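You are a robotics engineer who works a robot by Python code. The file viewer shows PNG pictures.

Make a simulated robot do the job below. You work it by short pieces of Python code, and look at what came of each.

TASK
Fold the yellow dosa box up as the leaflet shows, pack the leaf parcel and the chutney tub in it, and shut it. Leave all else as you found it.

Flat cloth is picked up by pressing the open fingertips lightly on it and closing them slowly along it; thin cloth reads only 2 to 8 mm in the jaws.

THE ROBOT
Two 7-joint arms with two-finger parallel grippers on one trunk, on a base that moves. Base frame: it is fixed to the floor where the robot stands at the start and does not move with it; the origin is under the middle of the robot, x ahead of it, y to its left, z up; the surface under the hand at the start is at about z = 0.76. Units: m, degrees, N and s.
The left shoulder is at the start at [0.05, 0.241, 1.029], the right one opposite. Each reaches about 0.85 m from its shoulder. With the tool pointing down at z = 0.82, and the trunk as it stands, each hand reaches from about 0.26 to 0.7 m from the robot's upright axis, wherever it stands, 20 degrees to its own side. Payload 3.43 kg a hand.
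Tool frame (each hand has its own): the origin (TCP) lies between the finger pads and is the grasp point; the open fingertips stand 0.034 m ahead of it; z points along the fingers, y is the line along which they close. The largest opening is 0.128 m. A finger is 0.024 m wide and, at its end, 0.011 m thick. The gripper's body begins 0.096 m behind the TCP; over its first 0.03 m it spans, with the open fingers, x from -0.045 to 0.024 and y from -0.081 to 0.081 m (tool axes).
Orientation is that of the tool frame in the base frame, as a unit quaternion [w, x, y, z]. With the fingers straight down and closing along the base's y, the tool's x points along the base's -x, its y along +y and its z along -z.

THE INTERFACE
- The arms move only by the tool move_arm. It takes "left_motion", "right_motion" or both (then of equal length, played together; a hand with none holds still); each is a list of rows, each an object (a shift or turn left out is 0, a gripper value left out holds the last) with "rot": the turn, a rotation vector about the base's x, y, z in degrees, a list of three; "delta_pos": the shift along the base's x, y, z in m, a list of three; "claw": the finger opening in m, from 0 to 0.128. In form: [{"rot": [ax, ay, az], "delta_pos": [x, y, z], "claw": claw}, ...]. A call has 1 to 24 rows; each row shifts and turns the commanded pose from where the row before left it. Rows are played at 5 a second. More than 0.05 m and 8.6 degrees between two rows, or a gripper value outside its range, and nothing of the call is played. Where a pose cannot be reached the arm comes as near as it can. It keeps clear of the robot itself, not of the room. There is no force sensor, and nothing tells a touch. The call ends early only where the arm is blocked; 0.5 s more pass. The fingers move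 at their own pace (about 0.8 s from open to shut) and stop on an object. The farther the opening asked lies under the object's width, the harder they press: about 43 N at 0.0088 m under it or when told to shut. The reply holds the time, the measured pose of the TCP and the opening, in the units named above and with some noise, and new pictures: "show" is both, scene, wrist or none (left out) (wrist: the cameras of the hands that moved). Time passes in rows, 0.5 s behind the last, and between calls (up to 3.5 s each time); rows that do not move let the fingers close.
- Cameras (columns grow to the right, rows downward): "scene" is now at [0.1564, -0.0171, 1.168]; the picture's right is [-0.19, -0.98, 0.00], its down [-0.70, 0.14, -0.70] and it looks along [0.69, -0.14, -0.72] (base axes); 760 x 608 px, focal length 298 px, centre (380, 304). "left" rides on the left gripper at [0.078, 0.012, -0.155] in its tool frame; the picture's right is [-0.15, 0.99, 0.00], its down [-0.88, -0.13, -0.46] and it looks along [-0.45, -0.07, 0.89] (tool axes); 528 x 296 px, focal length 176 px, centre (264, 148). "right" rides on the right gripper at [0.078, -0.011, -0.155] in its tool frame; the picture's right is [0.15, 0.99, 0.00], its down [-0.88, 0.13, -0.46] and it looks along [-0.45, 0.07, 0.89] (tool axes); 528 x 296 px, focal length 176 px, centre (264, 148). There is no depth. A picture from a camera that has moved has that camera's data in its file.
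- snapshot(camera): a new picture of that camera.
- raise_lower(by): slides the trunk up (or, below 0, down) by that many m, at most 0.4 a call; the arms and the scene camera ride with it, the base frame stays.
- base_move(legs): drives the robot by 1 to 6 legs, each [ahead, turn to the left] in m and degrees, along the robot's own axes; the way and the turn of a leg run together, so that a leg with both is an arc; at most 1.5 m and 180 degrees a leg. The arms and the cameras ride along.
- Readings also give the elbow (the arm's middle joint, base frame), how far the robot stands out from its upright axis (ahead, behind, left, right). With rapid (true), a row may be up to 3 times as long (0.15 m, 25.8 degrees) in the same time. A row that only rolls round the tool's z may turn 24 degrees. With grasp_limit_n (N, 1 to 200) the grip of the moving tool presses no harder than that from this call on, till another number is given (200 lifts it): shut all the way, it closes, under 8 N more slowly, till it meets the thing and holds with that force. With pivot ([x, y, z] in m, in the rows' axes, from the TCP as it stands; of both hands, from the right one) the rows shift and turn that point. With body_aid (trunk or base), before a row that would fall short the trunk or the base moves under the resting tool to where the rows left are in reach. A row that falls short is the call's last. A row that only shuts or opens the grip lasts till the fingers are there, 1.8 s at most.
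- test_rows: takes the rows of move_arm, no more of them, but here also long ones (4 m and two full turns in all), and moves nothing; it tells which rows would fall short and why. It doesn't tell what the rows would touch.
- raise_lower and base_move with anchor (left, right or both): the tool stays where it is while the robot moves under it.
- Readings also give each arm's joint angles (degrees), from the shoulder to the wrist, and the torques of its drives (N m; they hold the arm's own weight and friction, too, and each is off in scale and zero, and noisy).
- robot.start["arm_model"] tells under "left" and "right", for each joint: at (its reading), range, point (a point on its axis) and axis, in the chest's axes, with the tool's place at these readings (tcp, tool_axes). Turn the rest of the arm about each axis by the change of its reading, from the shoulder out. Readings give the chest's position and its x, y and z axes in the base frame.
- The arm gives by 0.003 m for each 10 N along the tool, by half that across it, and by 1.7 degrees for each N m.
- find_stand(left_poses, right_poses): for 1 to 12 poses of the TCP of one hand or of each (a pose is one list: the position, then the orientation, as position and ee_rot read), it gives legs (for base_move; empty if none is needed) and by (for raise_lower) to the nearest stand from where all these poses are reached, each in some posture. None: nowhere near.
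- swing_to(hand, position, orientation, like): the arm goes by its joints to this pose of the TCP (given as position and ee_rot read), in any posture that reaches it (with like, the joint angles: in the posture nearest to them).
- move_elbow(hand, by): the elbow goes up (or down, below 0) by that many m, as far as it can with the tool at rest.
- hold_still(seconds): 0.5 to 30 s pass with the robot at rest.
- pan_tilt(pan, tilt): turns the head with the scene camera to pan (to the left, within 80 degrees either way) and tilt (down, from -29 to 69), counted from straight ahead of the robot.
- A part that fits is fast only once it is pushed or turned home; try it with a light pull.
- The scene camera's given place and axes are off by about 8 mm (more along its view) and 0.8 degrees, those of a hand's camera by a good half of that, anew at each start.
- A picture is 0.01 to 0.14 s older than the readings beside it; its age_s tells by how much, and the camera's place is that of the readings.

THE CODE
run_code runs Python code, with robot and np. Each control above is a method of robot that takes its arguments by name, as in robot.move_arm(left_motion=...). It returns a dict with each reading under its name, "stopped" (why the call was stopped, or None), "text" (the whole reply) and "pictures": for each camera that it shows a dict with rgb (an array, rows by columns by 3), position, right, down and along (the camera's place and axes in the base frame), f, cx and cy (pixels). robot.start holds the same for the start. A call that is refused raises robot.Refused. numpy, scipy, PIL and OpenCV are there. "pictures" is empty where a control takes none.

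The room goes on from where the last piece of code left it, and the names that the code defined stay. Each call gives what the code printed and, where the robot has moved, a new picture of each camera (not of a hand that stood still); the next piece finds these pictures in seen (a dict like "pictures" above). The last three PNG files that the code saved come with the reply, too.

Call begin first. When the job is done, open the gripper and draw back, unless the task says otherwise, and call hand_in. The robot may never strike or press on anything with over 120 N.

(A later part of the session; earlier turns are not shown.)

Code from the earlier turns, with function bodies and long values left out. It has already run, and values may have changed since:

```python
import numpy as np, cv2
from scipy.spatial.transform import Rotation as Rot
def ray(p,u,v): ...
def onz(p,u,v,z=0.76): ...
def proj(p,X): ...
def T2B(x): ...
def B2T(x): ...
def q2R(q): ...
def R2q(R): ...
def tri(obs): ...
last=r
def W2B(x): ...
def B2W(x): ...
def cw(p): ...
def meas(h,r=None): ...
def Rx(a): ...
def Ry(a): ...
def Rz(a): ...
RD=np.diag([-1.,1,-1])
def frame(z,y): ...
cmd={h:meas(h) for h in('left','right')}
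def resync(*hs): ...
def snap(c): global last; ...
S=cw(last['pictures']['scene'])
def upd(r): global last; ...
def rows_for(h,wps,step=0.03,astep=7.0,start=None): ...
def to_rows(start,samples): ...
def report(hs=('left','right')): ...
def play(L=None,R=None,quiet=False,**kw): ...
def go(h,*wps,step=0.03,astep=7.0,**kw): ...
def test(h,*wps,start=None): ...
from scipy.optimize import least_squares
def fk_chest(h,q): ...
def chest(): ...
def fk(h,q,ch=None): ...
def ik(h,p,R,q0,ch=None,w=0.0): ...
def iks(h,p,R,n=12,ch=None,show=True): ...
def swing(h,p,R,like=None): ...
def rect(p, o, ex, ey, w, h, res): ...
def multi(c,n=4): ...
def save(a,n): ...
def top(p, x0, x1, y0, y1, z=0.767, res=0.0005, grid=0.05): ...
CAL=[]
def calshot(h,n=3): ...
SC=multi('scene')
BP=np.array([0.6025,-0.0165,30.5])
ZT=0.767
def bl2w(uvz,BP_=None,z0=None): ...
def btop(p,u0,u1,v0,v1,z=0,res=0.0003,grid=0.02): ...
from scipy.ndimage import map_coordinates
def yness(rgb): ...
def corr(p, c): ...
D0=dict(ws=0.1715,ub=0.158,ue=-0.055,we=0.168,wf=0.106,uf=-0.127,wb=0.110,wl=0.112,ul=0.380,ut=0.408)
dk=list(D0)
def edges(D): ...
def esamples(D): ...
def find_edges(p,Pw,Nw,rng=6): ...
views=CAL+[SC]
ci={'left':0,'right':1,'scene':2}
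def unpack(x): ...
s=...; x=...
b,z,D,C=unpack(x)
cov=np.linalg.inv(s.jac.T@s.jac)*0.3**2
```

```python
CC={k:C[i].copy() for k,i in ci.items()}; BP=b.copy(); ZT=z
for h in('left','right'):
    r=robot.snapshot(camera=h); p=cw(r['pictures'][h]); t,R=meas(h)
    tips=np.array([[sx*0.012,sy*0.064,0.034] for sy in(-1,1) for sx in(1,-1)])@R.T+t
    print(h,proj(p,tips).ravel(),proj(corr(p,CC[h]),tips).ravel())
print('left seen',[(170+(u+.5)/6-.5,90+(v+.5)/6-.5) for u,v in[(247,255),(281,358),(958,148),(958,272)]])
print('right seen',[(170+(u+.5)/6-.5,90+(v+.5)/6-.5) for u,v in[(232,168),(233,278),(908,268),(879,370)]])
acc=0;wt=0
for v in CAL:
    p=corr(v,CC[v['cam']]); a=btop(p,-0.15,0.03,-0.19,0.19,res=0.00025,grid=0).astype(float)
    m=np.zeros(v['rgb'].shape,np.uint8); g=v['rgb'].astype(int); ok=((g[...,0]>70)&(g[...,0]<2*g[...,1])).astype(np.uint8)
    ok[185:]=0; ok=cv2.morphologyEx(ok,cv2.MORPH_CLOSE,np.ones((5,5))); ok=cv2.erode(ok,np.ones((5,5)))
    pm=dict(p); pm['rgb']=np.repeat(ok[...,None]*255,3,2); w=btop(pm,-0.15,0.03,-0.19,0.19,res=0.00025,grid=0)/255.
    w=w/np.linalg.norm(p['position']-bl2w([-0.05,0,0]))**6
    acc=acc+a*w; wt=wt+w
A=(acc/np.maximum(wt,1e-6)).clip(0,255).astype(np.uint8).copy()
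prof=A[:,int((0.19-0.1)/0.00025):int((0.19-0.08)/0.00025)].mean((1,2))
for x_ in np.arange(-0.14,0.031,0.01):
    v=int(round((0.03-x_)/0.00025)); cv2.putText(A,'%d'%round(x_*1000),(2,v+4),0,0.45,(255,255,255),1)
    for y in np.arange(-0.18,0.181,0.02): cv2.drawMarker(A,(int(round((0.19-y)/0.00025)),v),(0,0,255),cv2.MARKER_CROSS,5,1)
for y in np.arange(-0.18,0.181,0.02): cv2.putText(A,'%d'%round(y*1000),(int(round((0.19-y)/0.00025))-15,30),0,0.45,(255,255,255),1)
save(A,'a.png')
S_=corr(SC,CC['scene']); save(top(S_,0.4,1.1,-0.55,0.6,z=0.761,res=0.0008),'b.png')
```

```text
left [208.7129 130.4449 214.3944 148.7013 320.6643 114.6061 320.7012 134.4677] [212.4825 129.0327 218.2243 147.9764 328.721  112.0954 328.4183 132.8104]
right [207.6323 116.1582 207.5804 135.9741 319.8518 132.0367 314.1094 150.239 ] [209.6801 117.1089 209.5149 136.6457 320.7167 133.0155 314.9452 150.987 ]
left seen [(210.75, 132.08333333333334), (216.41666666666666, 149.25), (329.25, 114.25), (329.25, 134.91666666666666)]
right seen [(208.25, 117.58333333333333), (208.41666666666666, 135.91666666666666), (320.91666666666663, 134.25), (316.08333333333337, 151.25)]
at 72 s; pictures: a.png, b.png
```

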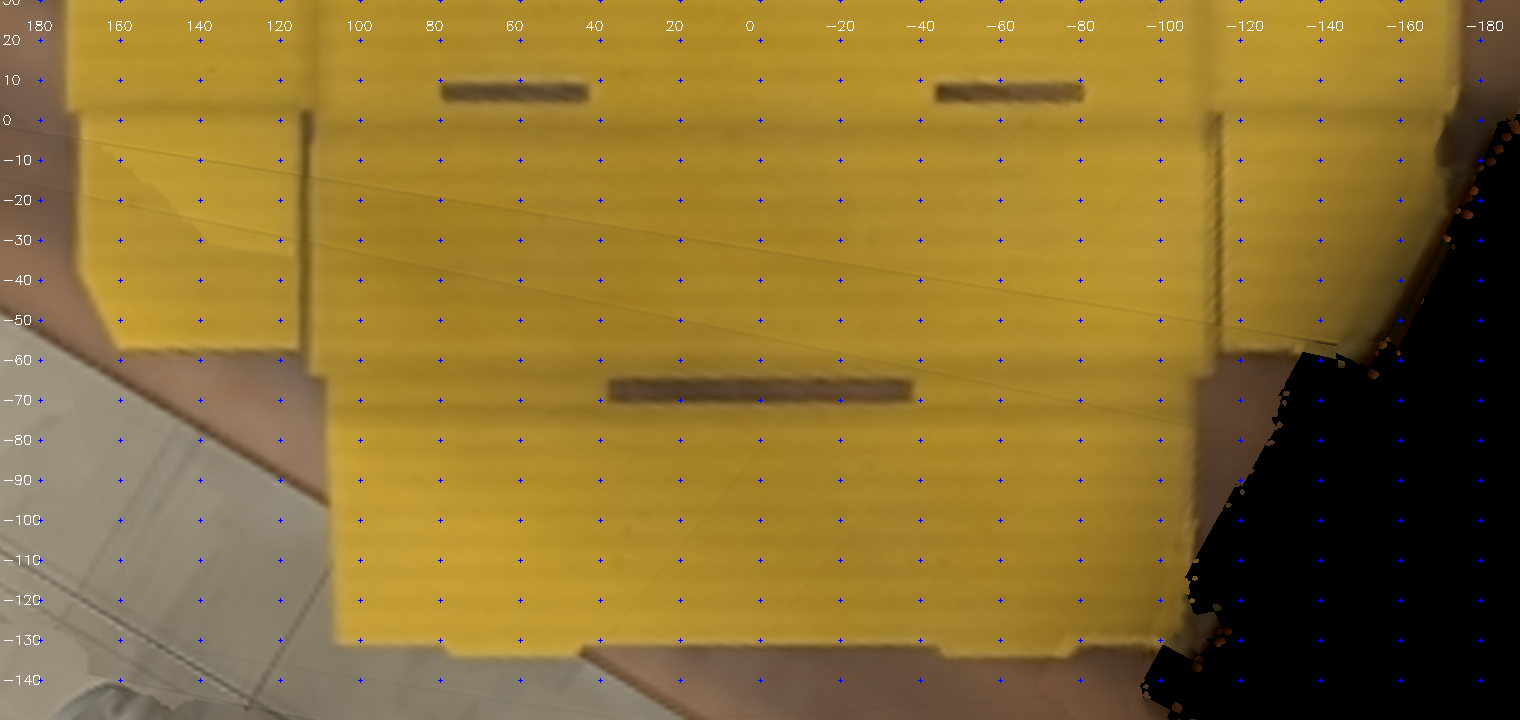

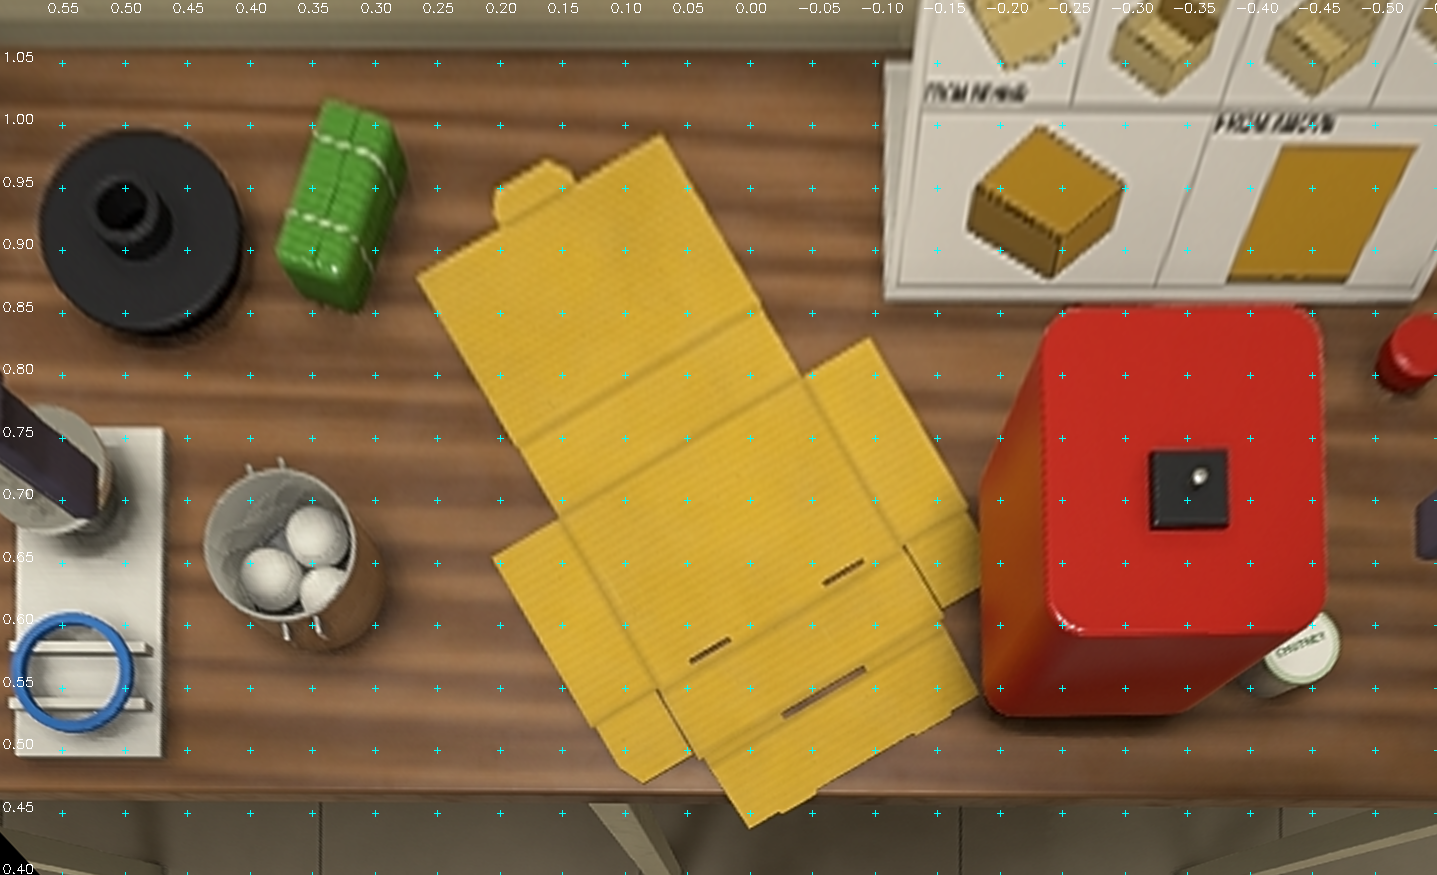

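```python
def shot(c,n=3):
    q=multi(c,n); q=corr(q,CC[c]); q['cam']=c; return q
upd(robot.base_move(legs=[[-0.12,0]])); resync()
upd(robot.raise_lower(by=-0.08)); resync()
print(chest()); report()
go('left',([0.40,0.12,1.0],RD,0.06))
G1=shot('scene'); t1=meas('left')
go('left',([0.40,0.12,1.0],Rz(90)@RD,0.06))
G2=shot('scene'); t2=meas('left')
def toolview(p,t,plane,off,res=0.0004):
    P,R=t
    if plane=='yz': o=P+R@[off,0.13,-0.26]; ex=-R[:,1]
    else: o=P+R@[0.13,off,-0.26]; ex=-R[:,0]
    a=rect(p,o,ex,R[:,2],0.26,0.32,res).copy()
    for zz in np.arange(-0.24,0.05,0.02):
        v=int((zz+0.26)/res); cv2.putText(a,'%d'%round(zz*1000),(2,v+4),0,0.4,(255,255,0),1)
        for yy in np.arange(-0.12,0.121,0.02): cv2.drawMarker(a,(int((0.13-yy)/res),v),(255,0,0),cv2.MARKER_CROSS,5,1)
    for yy in np.arange(-0.12,0.121,0.02): cv2.putText(a,'%d'%round(yy*1000),(int((0.13-yy)/res)-10,12),0,0.4,(255,255,0),1)
    return a
save(np.hstack([toolview(G1,t1,'yz',0.012),toolview(G2,t2,'xz',0.0)]),'a.png')
```

```text
(array([ 0.0083, -0.0015,  1.1038]), array([[ 1.    ,  0.0036, -0.0001],
       [-0.0036,  1.    , -0.    ],
       [ 0.0001,  0.    ,  1.    ]]))
left pos [0.3978 0.3588 0.9676] err mm [0. 0. 0.] rot err [0. 0. 0.] open 0.128 q [101.8, 73.4, -84.7, 111.8, -80.3, 104.2, -140.2]
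right pos [ 0.3768 -0.3632  0.9709] err mm [0. 0. 0.] rot err [0. 0. 0.] open 0.1279 q [100.2, 76.0, -81.5, 116.2, -79.5, 105.1, -138.5]
left pos [0.4016 0.1178 1.0006] err mm [ 1.6 -2.2  0.6] rot err [ 0.   0.3 -0.1] open 0.0601 q [105.6, 34.9, -83.5, 108.7, -72.4, 100.4, -103.7]
left pos [0.4017 0.1201 0.9994] err mm [ 1.7  0.1 -0.6] rot err [ 0.1  0.2 -0.1] open 0.0601 q [112.8, 35.4, -91.9, 108.8, -68.5, 94.8, -15.9]
at 80 s; pictures: scene, right, left, a.png
```

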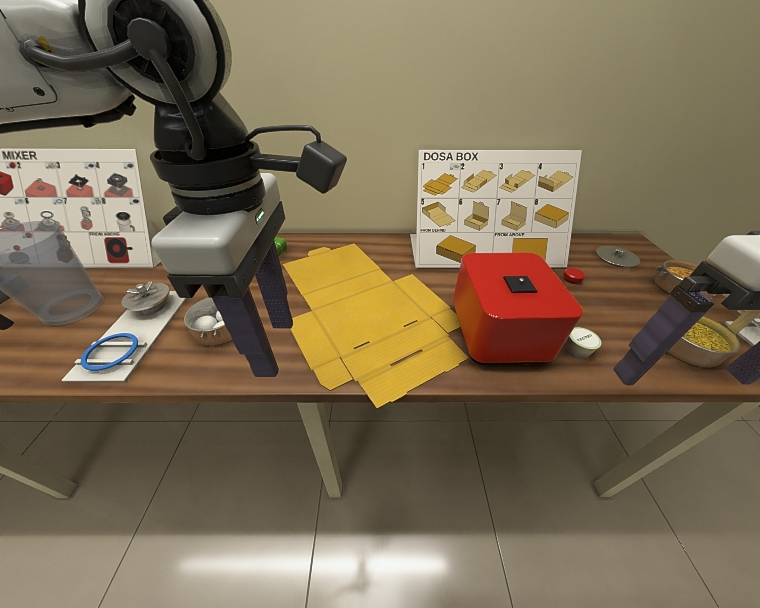

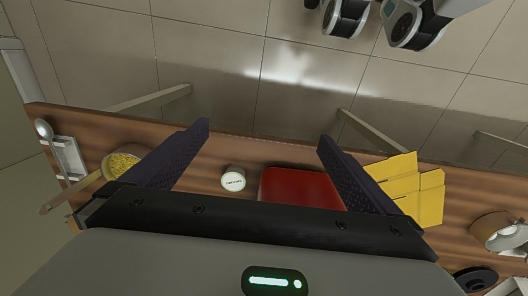

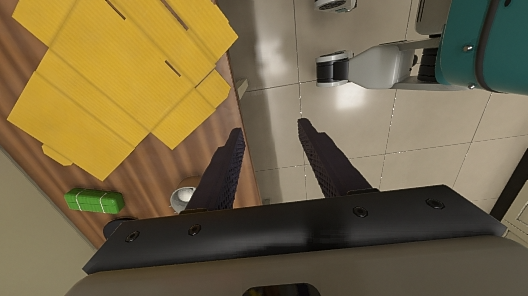

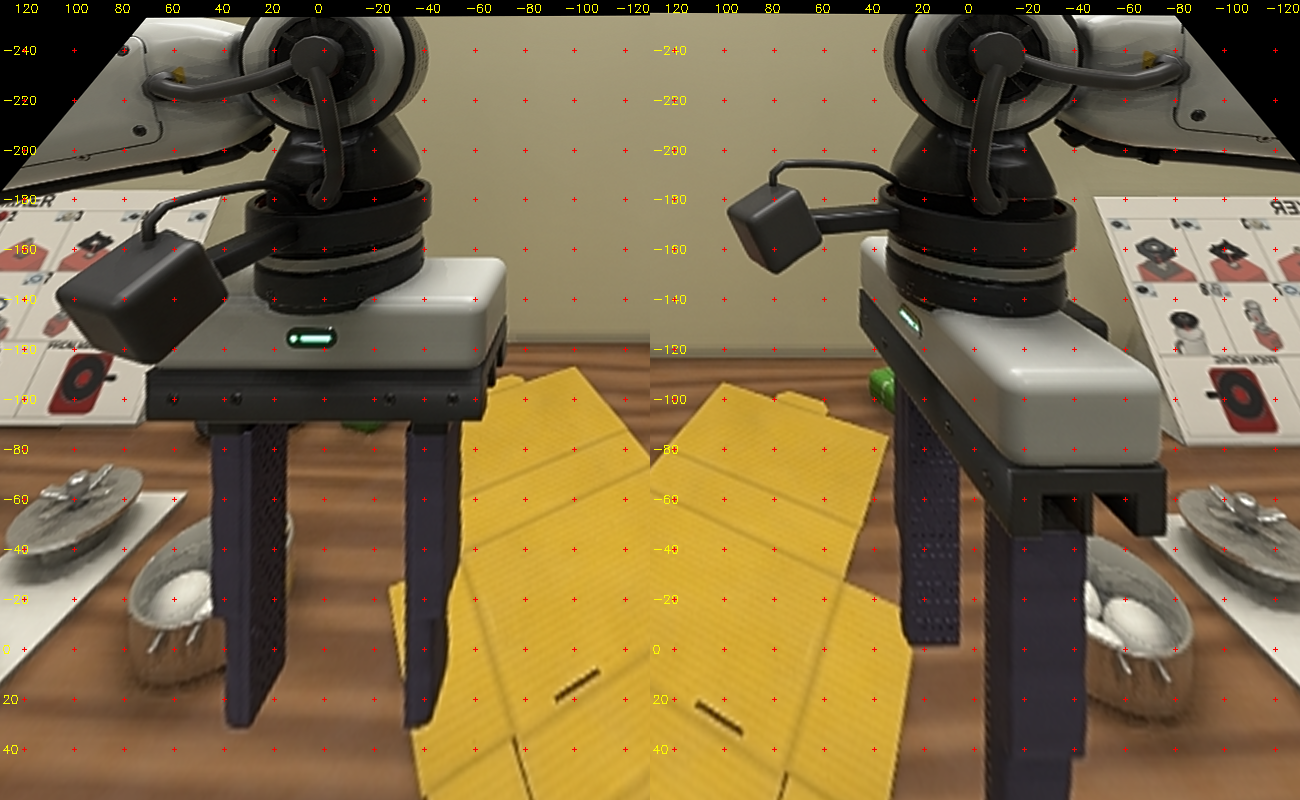

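```python
ZTAB=0.761; ZT=0.763
# ---- hinged model (mm -> m); name: (parent, hinge point, axis, polygon)
def mir(P): return [(u,-v) for u,v in P]
sideP=[(2,112),(158,112),(158,174),(2,174)]; earP=[(2,115.5),(2,171),(-37,171),(-57.4,160),(-57.4,115.5)]
PAN={'floor':(None,None,None,[(-2.5,-112),(158,-112),(158,112),(-2.5,112)]),
'sL':('floor',(0,112),(1,0,0),sideP),'sR':('floor',(0,-112),(-1,0,0),mir(sideP)),
'eL':('sL',(2,0),(0,1,0),earP),'eR':('sR',(2,0),(0,1,0),mir(earP)),
'front':('floor',(-2.5,0),(0,1,0),[(-2.5,-113),(-2.5,113),(-63.5,113),(-63.5,-113)]),
'spine':('front',(-63.5,0),(0,1,0),[(-63.5,-108.5),(-63.5,108.5),(-73,108.5),(-73,-108.5)]),
'flap':('spine',(-73,0),(0,1,0),[(-73,-108.5),(-73,108.5),(-131,107),(-131,79),(-134,77),(-134,45),(-131,43),(-131,-43),(-134,-45),(-134,-77),(-131,-79),(-131,-107)]),
'back':('floor',(158,0),(0,-1,0),[(158,-111.5),(221.5,-111.5),(221.5,111.5),(158,111.5)]),
'lid':('back',(221.5,0),(0,-1,0),[(221.5,-113),(382,-113),(382,113),(221.5,113)]),
'tongue':('lid',(382,0),(0,-1,0),[(382,-35),(394,-35),(410,-25),(410,25),(394,35),(382,35)])}
SLOT={'floor':[[(4.5,43.5),(9.5,43.5),(9.5,80),(4.5,80)],mir([(4.5,43.5),(9.5,43.5),(9.5,80),(4.5,80)])],'spine':[[(-64.5,-38),(-70.5,-38),(-70.5,38),(-64.5,38)]]}
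ANG={k:0.0 for k in PAN if k!='floor'}
def ptf(name,A):
    par,hp,ax,_=PAN[name]
    if par is None: return np.eye(3),np.zeros(3)
    R0,t0=ptf(par,A); R=Rot.from_rotvec(np.array(ax,float)*A[name],degrees=True).as_matrix(); h=np.array([hp[0],hp[1],0])/1000
    return R0@R,R0@(h-R@h)+t0
def ppt(name,pts,A=None,b=None):
    # flat coords (mm: u,v[,n]) of a panel -> working frame
    A=ANG if A is None else {**ANG,**A}; P=np.atleast_2d(np.asarray(pts,float))/1000
    if P.shape[1]==2: P=np.c_[P,np.zeros(len(P))]
    R,t=ptf(name,A); X=bl2w(P@R.T+t,b); return X if np.ndim(pts)>1 else X[0]
def overlay(p,A=None,b=None,crop=None,k=3,hands=False,col=(255,0,0),draw=True):
    H,Wd=p['rgb'].shape[:2]
    if crop is None: crop=(0,0,Wd,H)
    x0,y0,x1,y1=[int(c) for c in crop]; x0=max(x0,0);y0=max(y0,0)
    a=cv2.resize(p['rgb'][y0:y1,x0:x1],None,fx=k,fy=k,interpolation=cv2.INTER_CUBIC).copy()
    def pl(X,c):
        if ((X-p['position'])@p['along']).min()<0.02: return
        uv=(proj(p,X)-[x0,y0]+0.5)*k-0.5; cv2.polylines(a,[np.round(uv*16).astype(np.int32)],True,c,1,cv2.LINE_AA,4)
    if draw:
        for n in PAN:
            pl(ppt(n,PAN[n][3],A,b),col)
            for s_ in SLOT.get(n,[]): pl(ppt(n,s_,A,b),(0,0,255))
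    if hands:
        for h in('left','right'):
            t,R=meas(h); o=last[h+'_opening']/2
            for s_ in(1,-1): pl(np.array([[x_,s_*y_,0.034] for x_,y_ in[(-.012,o),(.012,o),(.012,o+.011),(-.012,o+.011)]])@R.T+t,(0,255,255))
    return a
def boxcrop(p,m=25,A=None):
    uv=proj(p,np.vstack([ppt(n,PAN[n][3],A) for n in PAN])); return (*(uv.min(0)-m),*(uv.max(0)+m))
# ---- gripper model
def gboxes(h,o):
    cy=0.012 if h=='left' else -0.011; B={}
    for s_,n in((1,'f+'),(-1,'f-')):
        y=sorted([s_*o/2,s_*(o/2+0.011)]); B[n+'tip']=([-.012,y[0],-.012],[.012,y[1],.034])
        y=sorted([s_*o/2,s_*(o/2+0.016)]); B[n+'up']=([-.013,y[0],-.096],[.013,y[1],-.012])
    w=max(0.072,o/2+0.017)
    B['body']=([-.026,-w,-.145],[.024,w,-.096]); B['conn']=([-.045,-.03,-.145],[-.026,.03,-.1]); B['wrist']=([-.042,-.042,-.28],[.042,.042,-.145]); B['cam']=([.04,cy-.025,-.198],[.102,cy+.025,-.148])
    return {k:(np.array(a),np.array(b_)) for k,(a,b_) in B.items()}
def boxpts(lo,hi,d=0.008):
    g=[np.linspace(lo[i],hi[i],max(2,int((hi[i]-lo[i])/d)+1)) for i in range(3)]; P=np.stack(np.meshgrid(*g,indexing='ij'),-1).reshape(-1,3)
    return P[((P==lo)|(P==hi)).any(1)]
def sdbox(P,lo,hi):
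    q=np.maximum(np.asarray(lo)-P,P-np.asarray(hi)); return np.linalg.norm(np.maximum(q,0),axis=1)+np.minimum(q.max(1),0)
OBS={'table':([0.463,-1,0.72],[1.06,2,ZTAB]),'red':([0.52,-0.36,0.7],[0.74,-0.182,0.945]),'eggs':([0.56,0.28,0.7],[0.70,0.41,0.83]),'leaflet':([0.86,-0.53,0.7],[1.06,-0.10,1.035]),'wall':([1.06,-2,0],[1.2,2,2]),'board':([0.49,0.465,0.7],[0.76,0.6,0.82]),'jug':([0.55,0.6,0.7],[0.85,0.85,0.96]),'blacklid':([0.83,0.40,0.7],[0.99,0.56,0.81]),'pan':([0.5,-0.8,0.7],[0.72,-0.58,0.93]),'leg':([0.48,0.09,0],[0.56,0.17,0.73])}
_gp={}
def gpts(h,o):
    k=(h,round(o,3))
    if k not in _gp: _gp[k]={n:boxpts(a,b_) for n,(a,b_) in gboxes(h,o).items()}
    return _gp[k]
from matplotlib.path import Path as MPath
def panelpts(n,d=4):
    P=np.array(PAN[n][3],float); lo,hi=P.min(0),P.max(0)
    G=np.stack(np.meshgrid(np.arange(lo[0],hi[0],d),np.arange(lo[1],hi[1],d)),-1).reshape(-1,2); G=G[MPath(P).contains_points(G)]
    E=np.vstack([np.linspace(P[i],P[(i+1)%len(P)],int(np.linalg.norm(P[i]-P[(i+1)%len(P)])/2)+2) for i in range(len(P))]); return np.vstack([G,E])
PP={n:panelpts(n) for n in PAN}
def clear(h,p,R,o,A=None,other=None,thr=0.02,b=None):
    out=[]; G={n:P@R.T+p for n,P in gpts(h,o).items()}
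    for on,(lo,hi) in OBS.items():
        d,n=min((sdbox(P,lo,hi).min(),n) for n,P in G.items())
        if d<thr: out.append((round(d*1000,1),n,on))
    B=gboxes(h,o)
    for pn in PAN:
        X=(ppt(pn,PP[pn],A,b)-p)@R; d,n=min((sdbox(X,*B[n]).min(),n) for n in B)
        if d<thr*0.6: out.append((round(d*1000,1),n,pn))
    if other:
        h2='left' if h=='right' else 'right'; p2,R2,o2=other; X=(np.vstack(list(G.values()))-p2)@R2
        d,n=min((sdbox(X,*bb).min(),n) for n,bb in gboxes(h2,o2).items())
        if d<thr*2: out.append((round(d*1000,1),'other',n))
    return [(float(a),b_,c) for a,b_,c in sorted(out)]
# ---- touch estimate
def avg(h,n=3):
    T=[];Pp=[]
    for i in range(n):
        upd(robot.hold_still(seconds=0.5)); T.append(last[h+'_joint torques']); Pp.append(meas(h)[0])
    return np.mean(T,0),np.mean(Pp,0)
def jac(h):
    q=np.array(last[h+'_joint angles']); p=fk(h,q)[0]
    return np.array([(fk(h,q+np.eye(7)[i]*0.01)[0]-p)/np.radians(0.01) for i in range(7)])
def force(h,t0,t1):
    # force that the hand puts on the world
    return np.linalg.lstsq(jac(h),t1-t0,rcond=None)[0]
def tipto(X,R,off=(0,0,0.034)): return np.asarray(X,float)-R@np.asarray(off,float)
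S=shot('scene'); save(overlay(S,crop=(200,60,520,430),hands=True),'a.png')
Rd=Rz(BP[2])@RD; pc=tipto(ppt('floor',(85,0,0)),Rd); print(pc,clear('left',pc,Rd,0.11))
go('left',([0.6,0.05,0.95],Rd,0.11),(pc+[0,0,0.012],Rd))
```

```text
Traceback (most recent call last):
  File "code20", line 66, in <module>
    from matplotlib.path import Path as MPath
ModuleNotFoundError: No module named 'matplotlib'
at 80 s; pictures: none, as the robot has not moved
```

```python
def panelpts(n,d=4):
    P=np.array(PAN[n][3],float); lo,hi=P.min(0),P.max(0)
    G=np.stack(np.meshgrid(np.arange(lo[0],hi[0],d),np.arange(lo[1],hi[1],d)),-1).reshape(-1,2)
    G=G[[cv2.pointPolygonTest(P.astype(np.float32),(float(a),float(b_)),False)>=0 for a,b_ in G]]
    E=np.vstack([np.linspace(P[i],P[(i+1)%len(P)],int(np.linalg.norm(P[i]-P[(i+1)%len(P)])/2)+2) for i in range(len(P))]); return np.vstack([G,E])
PP={n:panelpts(n) for n in PAN}
def clear(h,p,R,o,A=None,other=None,thr=0.02,b=None):
    out=[]; p=np.asarray(p,float); G={n:P@R.T+p for n,P in gpts(h,o).items()}
    for on,(lo,hi) in OBS.items():
        d,n=min((sdbox(P,lo,hi).min(),n) for n,P in G.items())
        if d<thr: out.append((round(d*1000,1),n,on))
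    B=gboxes(h,o)
    for pn in PAN:
        X=(ppt(pn,PP[pn],A,b)-p)@R; d,n=min((sdbox(X,*B[n]).min(),n) for n in B)
        if d<thr*0.6: out.append((round(d*1000,1),n,pn))
    if other:
        h2='left' if h=='right' else 'right'; p2,R2,o2=other; X=(np.vstack(list(G.values()))-p2)@R2
        d,n=min((sdbox(X,*bb).min(),n) for n,bb in gboxes(h2,o2).items())
        if d<thr*2: out.append((round(d*1000,1),'other',n))
    return [(float(a),b_,c) for a,b_,c in sorted(out)]
def avg(h,n=3):
    T=[];Pp=[]
    for i in range(n):
        upd(robot.hold_still(seconds=0.5)); T.append(last[h+'_joint torques']); Pp.append(meas(h)[0])
    return np.mean(T,0),np.mean(Pp,0)
def jac(h):
    q=np.array(last[h+'_joint angles']); p=fk(h,q)[0]
    return np.array([(fk(h,q+np.eye(7)[i]*0.01)[0]-p)/np.radians(0.01) for i in range(7)])
def force(h,t0,t1):
    return np.linalg.lstsq(jac(h),t1-t0,rcond=None)[0]
def tipto(X,R,off=(0,0,0.034)): return np.asarray(X,float)-R@np.asarray(off,float)
S=shot('scene'); save(overlay(S,crop=(200,200,520,430),hands=True,k=4),'a.png')
Rd=Rz(BP[2])@RD; pc=tipto(ppt('floor',(85,0,0)),Rd); print(pc,clear('left',pc,Rd,0.11))
test('left',([0.6,0.05,0.95],Rd,0.11),(pc+[0,0,0.012],Rd))
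go('left',([0.6,0.05,0.95],Rd,0.11),(pc+[0,0,0.012],Rd))
```

```text
[0.6767 0.0185 0.797 ] [(0.0, 'f+tip', 'floor'), (2.0, 'f+tip', 'table')]
left hand would fall short: row 2 (row 2: the arm is stretched; short by 0.091 m and 0.0 degrees; no clear posture reaches the last pose from here; it does with the base 0.1 m ahead and 0.0 to the left; it does with the tool turned by [-26.0, -15.0, 0.0] degrees about the base axes; with body_aid the robot looks for a place from which the rows are in reach)
left pos [0.6332 0.0365 0.8868] err mm [-43.5  17.9  77.8] rot err [-0.1  0.1  0.1] open 0.1107 q [92.2, -16.4, -95.3, 5.7, -83.8, 91.6, -127.2]
at 83 s; pictures: scene, left, a.png
```

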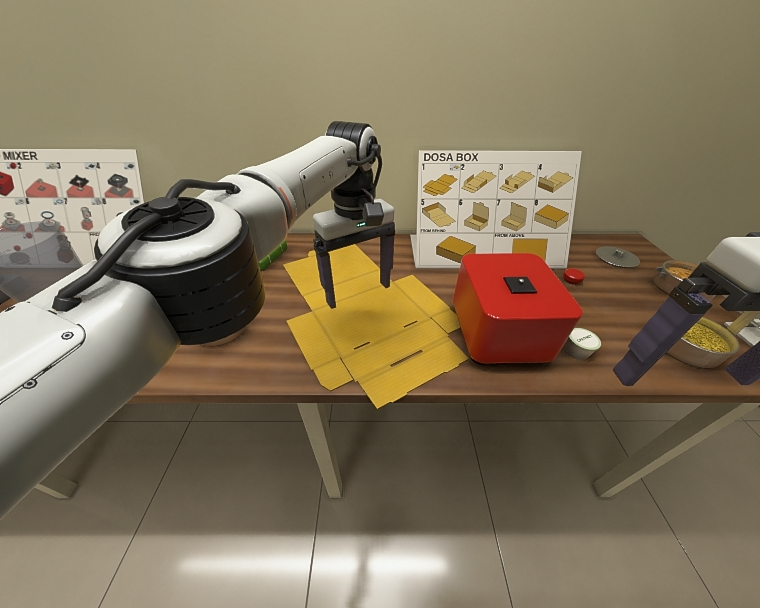

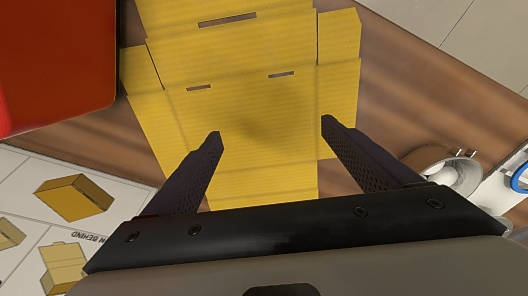

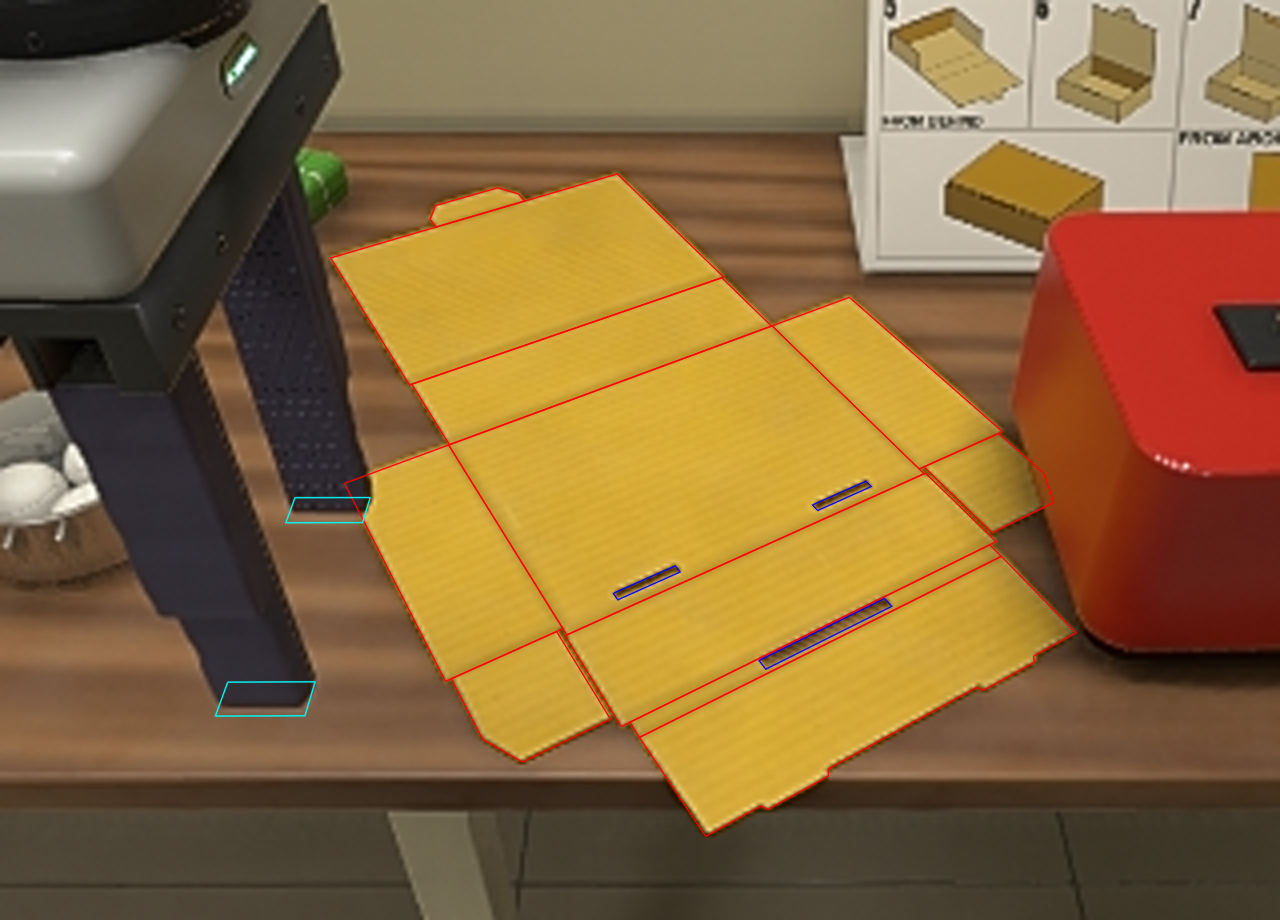

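```python
print(last['text'])
resync('left')
def reach(h,s):
    # test the samples (thinned to 24 rows)
    idx=sorted(set(np.linspace(0,len(s)-1,min(len(s),24)).round().astype(int)))
    try: t=robot.test_rows(**{h+'_motion':to_rows(cmd[h],[s[i] for i in idx])})['text']
    except robot.Refused as e: print('test refused',e); return True
    if 'every row is in reach' not in t: print(t); return False
    return True
def play(L=None,R=None,quiet=False,check=True,tol=0.012,**kw):
    sm={h:list(s) for h,s in(('left',L),('right',R)) if s}
    if check and not all([reach(h,s) for h,s in sm.items()]): raise RuntimeError('not in reach, nothing moved')
    n=max(len(s) for s in sm.values())
    for s in sm.values():
        while len(s)<n: s.append((s[-1][0],s[-1][1],None))
    for i in range(0,n,24):
        a={h+'_motion':to_rows(cmd[h],s[i:i+24]) for h,s in sm.items()}
        r=upd(robot.move_arm(**a,**kw))
        for h,s in sm.items(): cmd[h]=s[i:i+24][-1][:2]
        if r['stopped'] or max(np.linalg.norm(meas(h)[0]-cmd[h][0]) for h in sm)>tol:
            print(r['text']); report(sm.keys()); resync(*sm.keys()); raise RuntimeError('fell short or blocked')
    if not quiet: report(sm.keys())
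    return True
go('left',(cmd['left'][0]+[-0.03,0,0],Rd,0.11),tol=0.2)
```

```text
time_s: 83.2
left_position: [0.8571, -0.0379, 0.8868]
left_ee_rot: [-0.001, 0.132, 0.991, 0.0]
left_opening: 0.1107
left_joint angles: [92.2, -16.4, -95.3, 5.7, -83.8, 91.6, -127.2]
left_joint torques: [20.49, 0.14, -0.04, -1.12, -0.08, -0.05, 0.03]
left_elbow: [0.7253, 0.234, 1.1124]
left hand out of reach, approached as far as the arm can: row 12 (row 12: the arm would meet the robot's body; short by 0.011 m and 0.0 degrees)
right_position: [0.3935, -0.134, 0.9701]
right_ee_rot: [0.001, 0.387, 0.922, 0.0]
right_opening: 0.1279
right_joint angles: [100.2, 76.0, -81.6, 116.2, -79.5, 105.1, -138.4]
right_joint torques: [7.52, -1.62, 4.38, -0.59, -0.01, -0.06, 0.04]
right_elbow: [0.1079, -0.0937, 1.1211]
left joints allow a turn about the tool's z of: [50.0, 0.0]
trunk travel left (down, up): [-0.275, 0.126]
robot x, y, heading: [0.3916, 0.3834, -46.1]
stands out: [0.68, 0.28, 0.304, 0.601]
chest position: [0.3921, 0.3838, 1.1039]
chest axes: [[0.6972, -0.7169, 0.0], [0.7169, 0.6972, -0.0001], [0.0001, 0.0001, 1.0]]
head pan, tilt: [0.0, 42.1]
left pos [0.6039 0.0344 0.8877] err mm [ 0.7 -2.1  0.9] rot err [-0.  -0.2 -0.4] open 0.1107 q [93.9, 0.6, -95.0, 42.9, -83.8, 89.4, -107.6]
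at 85 s; pictures: scene, left
```

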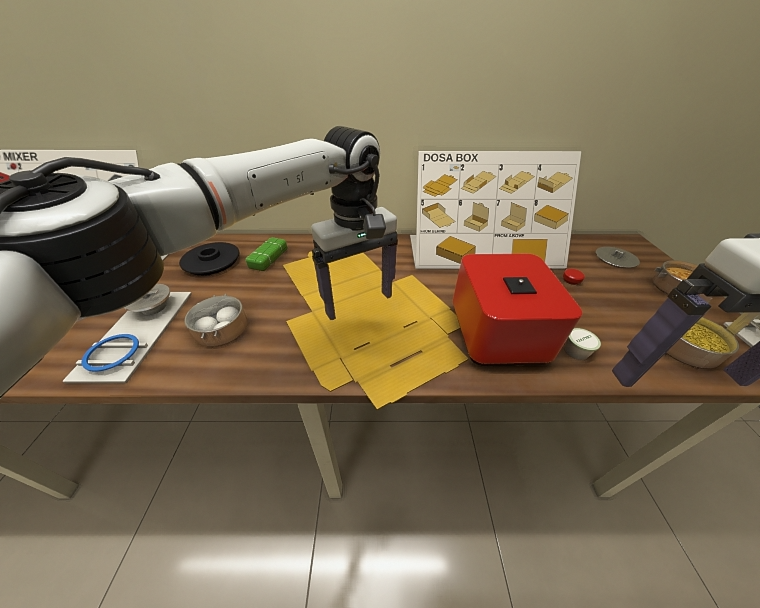

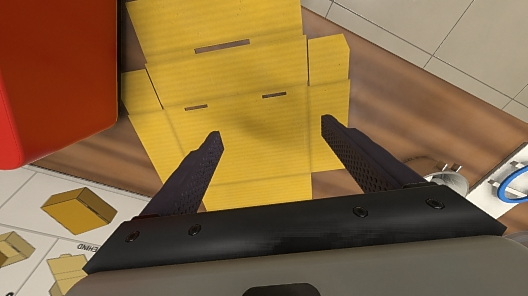

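```python
Rd=Rz(BP[2])@Ry(-22)@RD; offd=(0.012,0,0.034)
pc=tipto(ppt('floor',(80,10,0)),Rd,offd); print(pc)
go('left',(pc+[0,0,0.05],Rd),(pc+[0,0,0.008],Rd),step=0.02)
def probe(h,d,n,stepv,fmax=6,verbose=True):
    d=np.asarray(d,float); go(h,(cmd[h][0]+d*stepv,None),quiet=True,check=False); t0,p0_=avg(h,3); c0=cmd[h][0].copy()
    for i in range(n):
        go(h,(cmd[h][0]+d*stepv,None),quiet=True,check=False); t1,p1=avg(h,3); F=force(h,t0,t1)
        if verbose: print('cmd',cmd[h][0],'meas-cmd mm',np.round((p1-cmd[h][0])*1000,1),'F',F.round(1))
        if F@d>fmax: break
    return F
F=probe('left',[0,0,-1],10,0.001)
```

```text
[0.6659 0.0238 0.799 ]
left pos [0.666  0.0238 0.8077] err mm [ 0.1 -0.   0.7] rot err [-0.1  0.1 -0.2] open 0.1107 q [86.8, -10.1, -106.7, 32.9, -99.8, 73.0, -101.9]
cmd [0.6659 0.0238 0.805 ] meas-cmd mm [0.4 0.8 2.6] F [ 0.1  0.3 -0.1]
cmd [0.6659 0.0238 0.804 ] meas-cmd mm [-0.2 -0.3  2.6] F [-0.3  0.5 -0.1]
cmd [0.6659 0.0238 0.803 ] meas-cmd mm [0.1 1.  2. ] F [-0.1 -0.   0.2]
cmd [0.6659 0.0238 0.802 ] meas-cmd mm [0.9 1.5 1.4] F [ 0.1 -0.1 -0.5]
cmd [0.6659 0.0238 0.801 ] meas-cmd mm [0.2 0.2 2.1] F [ 0.1  0.3 -0.2]
cmd [0.6659 0.0238 0.8   ] meas-cmd mm [-0.6 -0.2  1.9] F [ 0.4 -0.2 -0.7]
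cmd [0.6659 0.0238 0.799 ] meas-cmd mm [-1.  -0.1  2.5] F [-0.1 -0.   0. ]
cmd [0.6659 0.0238 0.798 ] meas-cmd mm [-0.2  0.2  1.3] F [ 0.5  0.2 -0.8]
cmd [0.6659 0.0238 0.797 ] meas-cmd mm [ 0.6 -0.8  2. ] F [-0.6 -0.7 -2.4]
cmd [0.6659 0.0238 0.796 ] meas-cmd mm [ 0.6 -1.1  2.9] F [ 0.5 -1.  -5.3]
at 108 s; pictures: scene, left
```

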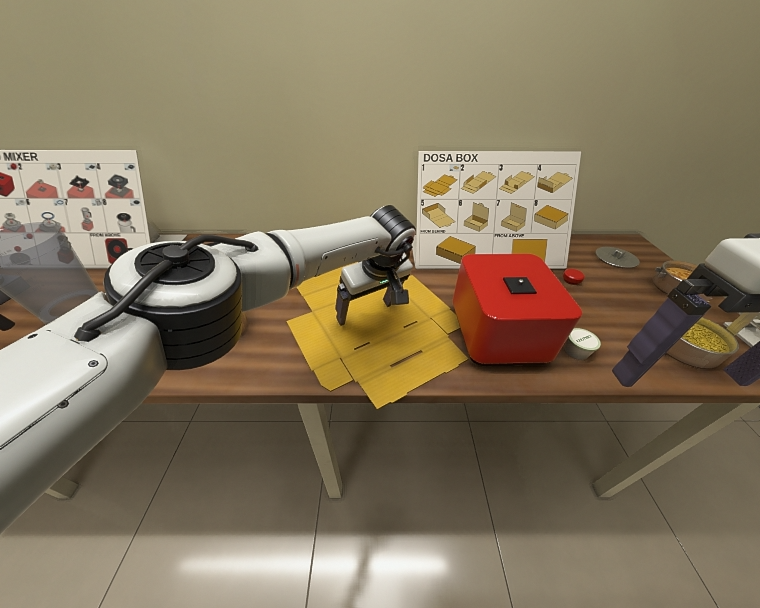

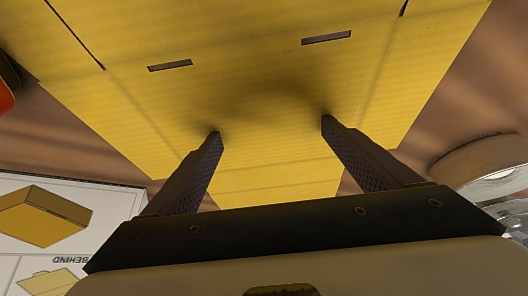

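```python
def carry(h,b0,b1,n=None):
    p,R=cmd[h]; b0=np.array(b0,float); b1=np.array(b1,float)
    n=n or int(max(np.linalg.norm((b1-b0)[:2])/0.012,abs(b1[2]-b0[2])/3))+1; out=[]
    for i in range(1,n+1):
        b=b0+(b1-b0)*i/n; Rr=Rz(b[2]-b0[2]); out.append((Rr@(p-[b0[0],b0[1],0])+[b[0],b[1],0],Rr@R,None))
    return out
def boxclear(b,A=None):
    X=np.vstack([ppt(n,PP[n][::5],A,b) for n in PAN]); return {k:round(float(sdbox(X,*v).min())*1000) for k,v in OBS.items() if k not in('table','leg') and sdbox(X,*v).min()<0.06}
b1=np.array([0.585,0.0,27]); b2=np.array([0.408,0.05,0])
for t in np.linspace(0,1,6): print(boxclear(b1+(b2-b1)*t))
play(L=carry('left',BP,b1)); BP=b1
S=shot('scene'); save(overlay(S,crop=(200,200,520,450),hands=True,k=4),'a.png')
```

```text
{'red': 13, 'eggs': 55, 'leaflet': 59}
{'red': 20, 'eggs': 52}
{'red': 28, 'eggs': 50}
{'red': 42, 'eggs': 51}
{'red': 54, 'eggs': 52}
{'red': 58, 'eggs': 56}
left pos [0.6503 0.0441 0.7989] err mm [ 0.  -0.4  2.9] rot err [ 0.1 -0.2 -0.1] open 0.1101 q [88.3, -1.3, -108.1, 49.0, -101.9, 71.3, -97.0]
at 109 s; pictures: scene, left, a.png
```

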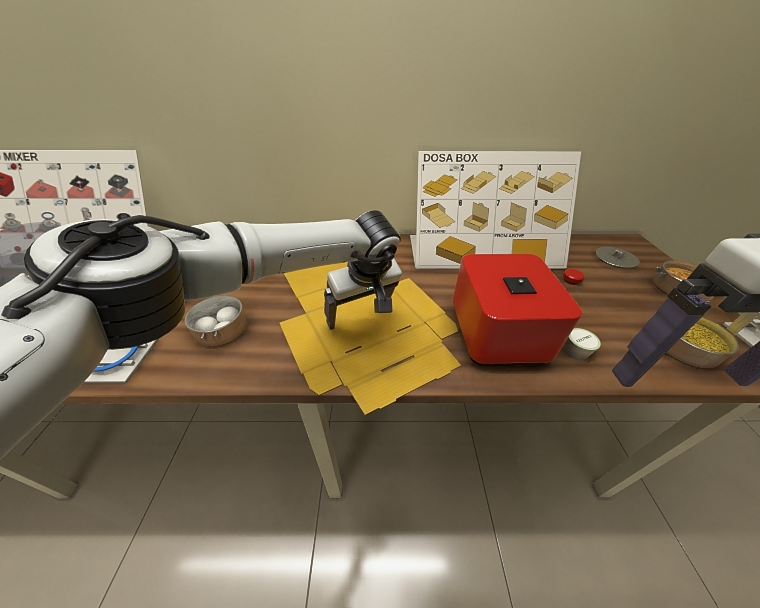

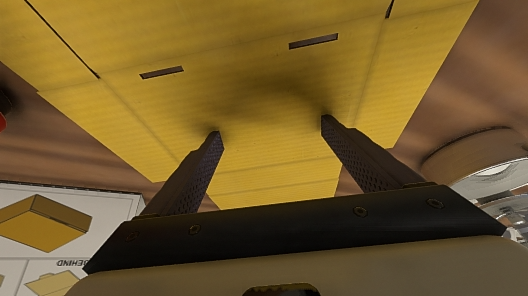

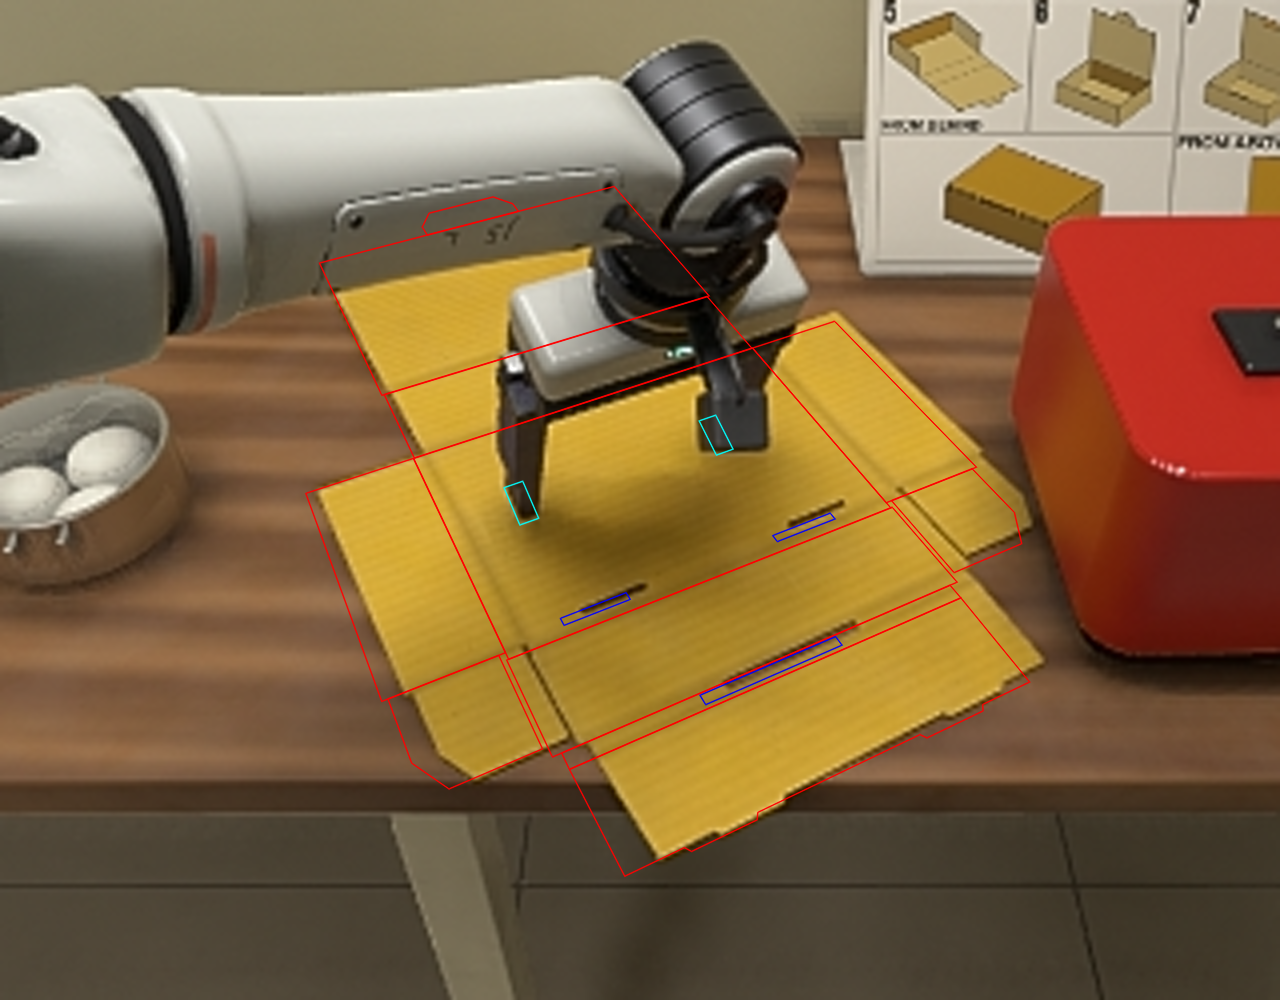

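```python
def model_edges(panels):
    out=[]
    for n in panels:
        P=np.array(PAN[n][3],float); c=P.mean(0)
        for i in range(len(P)):
            a,b_=P[i],P[(i+1)%len(P)]; L=np.linalg.norm(b_-a)
            if L<12: continue
            t=(b_-a)/L; nn=np.array([t[1],-t[0]]); m=(a+b_)/2
            if cv2.pointPolygonTest(P.astype(np.float32),tuple(float(z_) for z_ in m+nn*0.5),False)>0: nn=-nn
            for s_ in np.linspace(4,L-4,max(2,int(L/10))): out.append((n,a+t*s_,t,nn))
    return out
def fit_edges(ps,free=(),panels=None,pose=True,rngs=(8,5,4),apply=True,lo=45,hi=70):
    global BP
    panels=panels or list(PAN); E=model_edges(panels); byp={n:[i for i,e in enumerate(E) if e[0]==n] for n in panels}
    Pf=np.array([e[1] for e in E]); Tf=np.array([e[2] for e in E]); Nf=np.array([e[3] for e in E])
    def pts(x,F):
        X=np.zeros((len(E),3)); A=dict(zip(free,x[3:]))
        for n,ix in byp.items():
            if ix: X[ix]=ppt(n,F[ix],A,x[:3])
        return X
    x=np.r_[BP,[ANG[k] for k in free]]; x0=x.copy()
    for rng in rngs:
        obs=[]; X=pts(x,Pf);XT=pts(x,Pf+Tf);XN=pts(x,Pf+Nf); ts=np.arange(-rng,rng+0.01,0.25)
        for p in ps:
            Y=yness(p['rgb']); G=p['rgb'].astype(float); H,Wd=Y.shape; uv=proj(p,X); tv=proj(p,XT)-uv; nv=proj(p,XN)-uv
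            n=np.stack([tv[:,1],-tv[:,0]],1); n/=np.linalg.norm(n,axis=1)[:,None]; n*=np.sign((n*nv).sum(1))[:,None]; o=[]
            for i in range(len(E)):
                if (X[i]-p['position'])@p['along']<0.05 or not(rng<uv[i,0]<Wd-rng and rng<uv[i,1]<H-rng): continue
                q=uv[i]+ts[:,None]*n[i]; y=map_coordinates(Y,[q[:,1],q[:,0]],order=1); yi,yo=y[:4].mean(),y[-4:].mean()
                if yi<hi or yo>lo: continue
                co=[map_coordinates(G[...,k],[q[-4:,1],q[-4:,0]],order=1).mean() for k in range(3)]
                if co[0]<60 or co[0]>2.2*co[1]: continue
                k=np.where(y<(yi+yo)/2)[0][0]; t=ts[k-1]+0.25*(y[k-1]-(yi+yo)/2)/(y[k-1]-y[k]); o.append((i,uv[i]+t*n[i],n[i]))
            obs.append(o)
        def res(x):
            X=pts(x,Pf); r=[((proj(p,X[[a[0] for a in o]])-np.array([a[1] for a in o]))*np.array([a[2] for a in o])).sum(1) for p,o in zip(ps,obs) if o]
            return np.r_[np.concatenate(r),(x-x0)[:3]*(np.array([30,30,.1]) if pose else np.array([1e5,1e5,1e3])),(x-x0)[3:]*0.02]
        s=least_squares(res,x,loss='cauchy',f_scale=0.8,x_scale=np.r_[.001,.001,.2,[1]*len(free)]); x=s.x
    print('fit',x[:3],{k:round(float(v),1) for k,v in zip(free,x[3:])},'n',len(s.fun),'med',np.median(np.abs(s.fun)).round(2))
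    if apply: BP=x[:3].copy(); ANG.update({k:float(v) for k,v in zip(free,x[3:])})
    return x
fit_edges([S])
go('left',(cmd['left'][0]+[0,0,-0.0015],None),check=False)
b1=(BP+b2)/2
play(L=carry('left',BP,b1)); BP=b1
S=shot('scene'); fit_edges([S],rngs=(14,8,5,4)); save(overlay(S,crop=(200,200,520,470),hands=True,k=4),'a.png')
```

```text
fit [ 0.5929 -0.0085 28.7493] {} n 113 med 0.13
left pos [0.6503 0.0441 0.7989] err mm [-0.1 -0.4  4.4] rot err [ 0.  -0.2 -0.1] open 0.1101 q [88.3, -1.3, -108.1, 48.9, -101.9, 71.2, -97.1]
left pos [0.5698 0.0581 0.7997] err mm [0.6 0.3 5.2] rot err [ 0.2 -0.7  0. ] open 0.1103 q [93.4, 14.1, -110.9, 84.8, -108.7, 68.8, -89.4]
fit [ 0.5267  0.0091 22.095 ] {} n 110 med 0.2
at 112 s; pictures: scene, left, a.png
```

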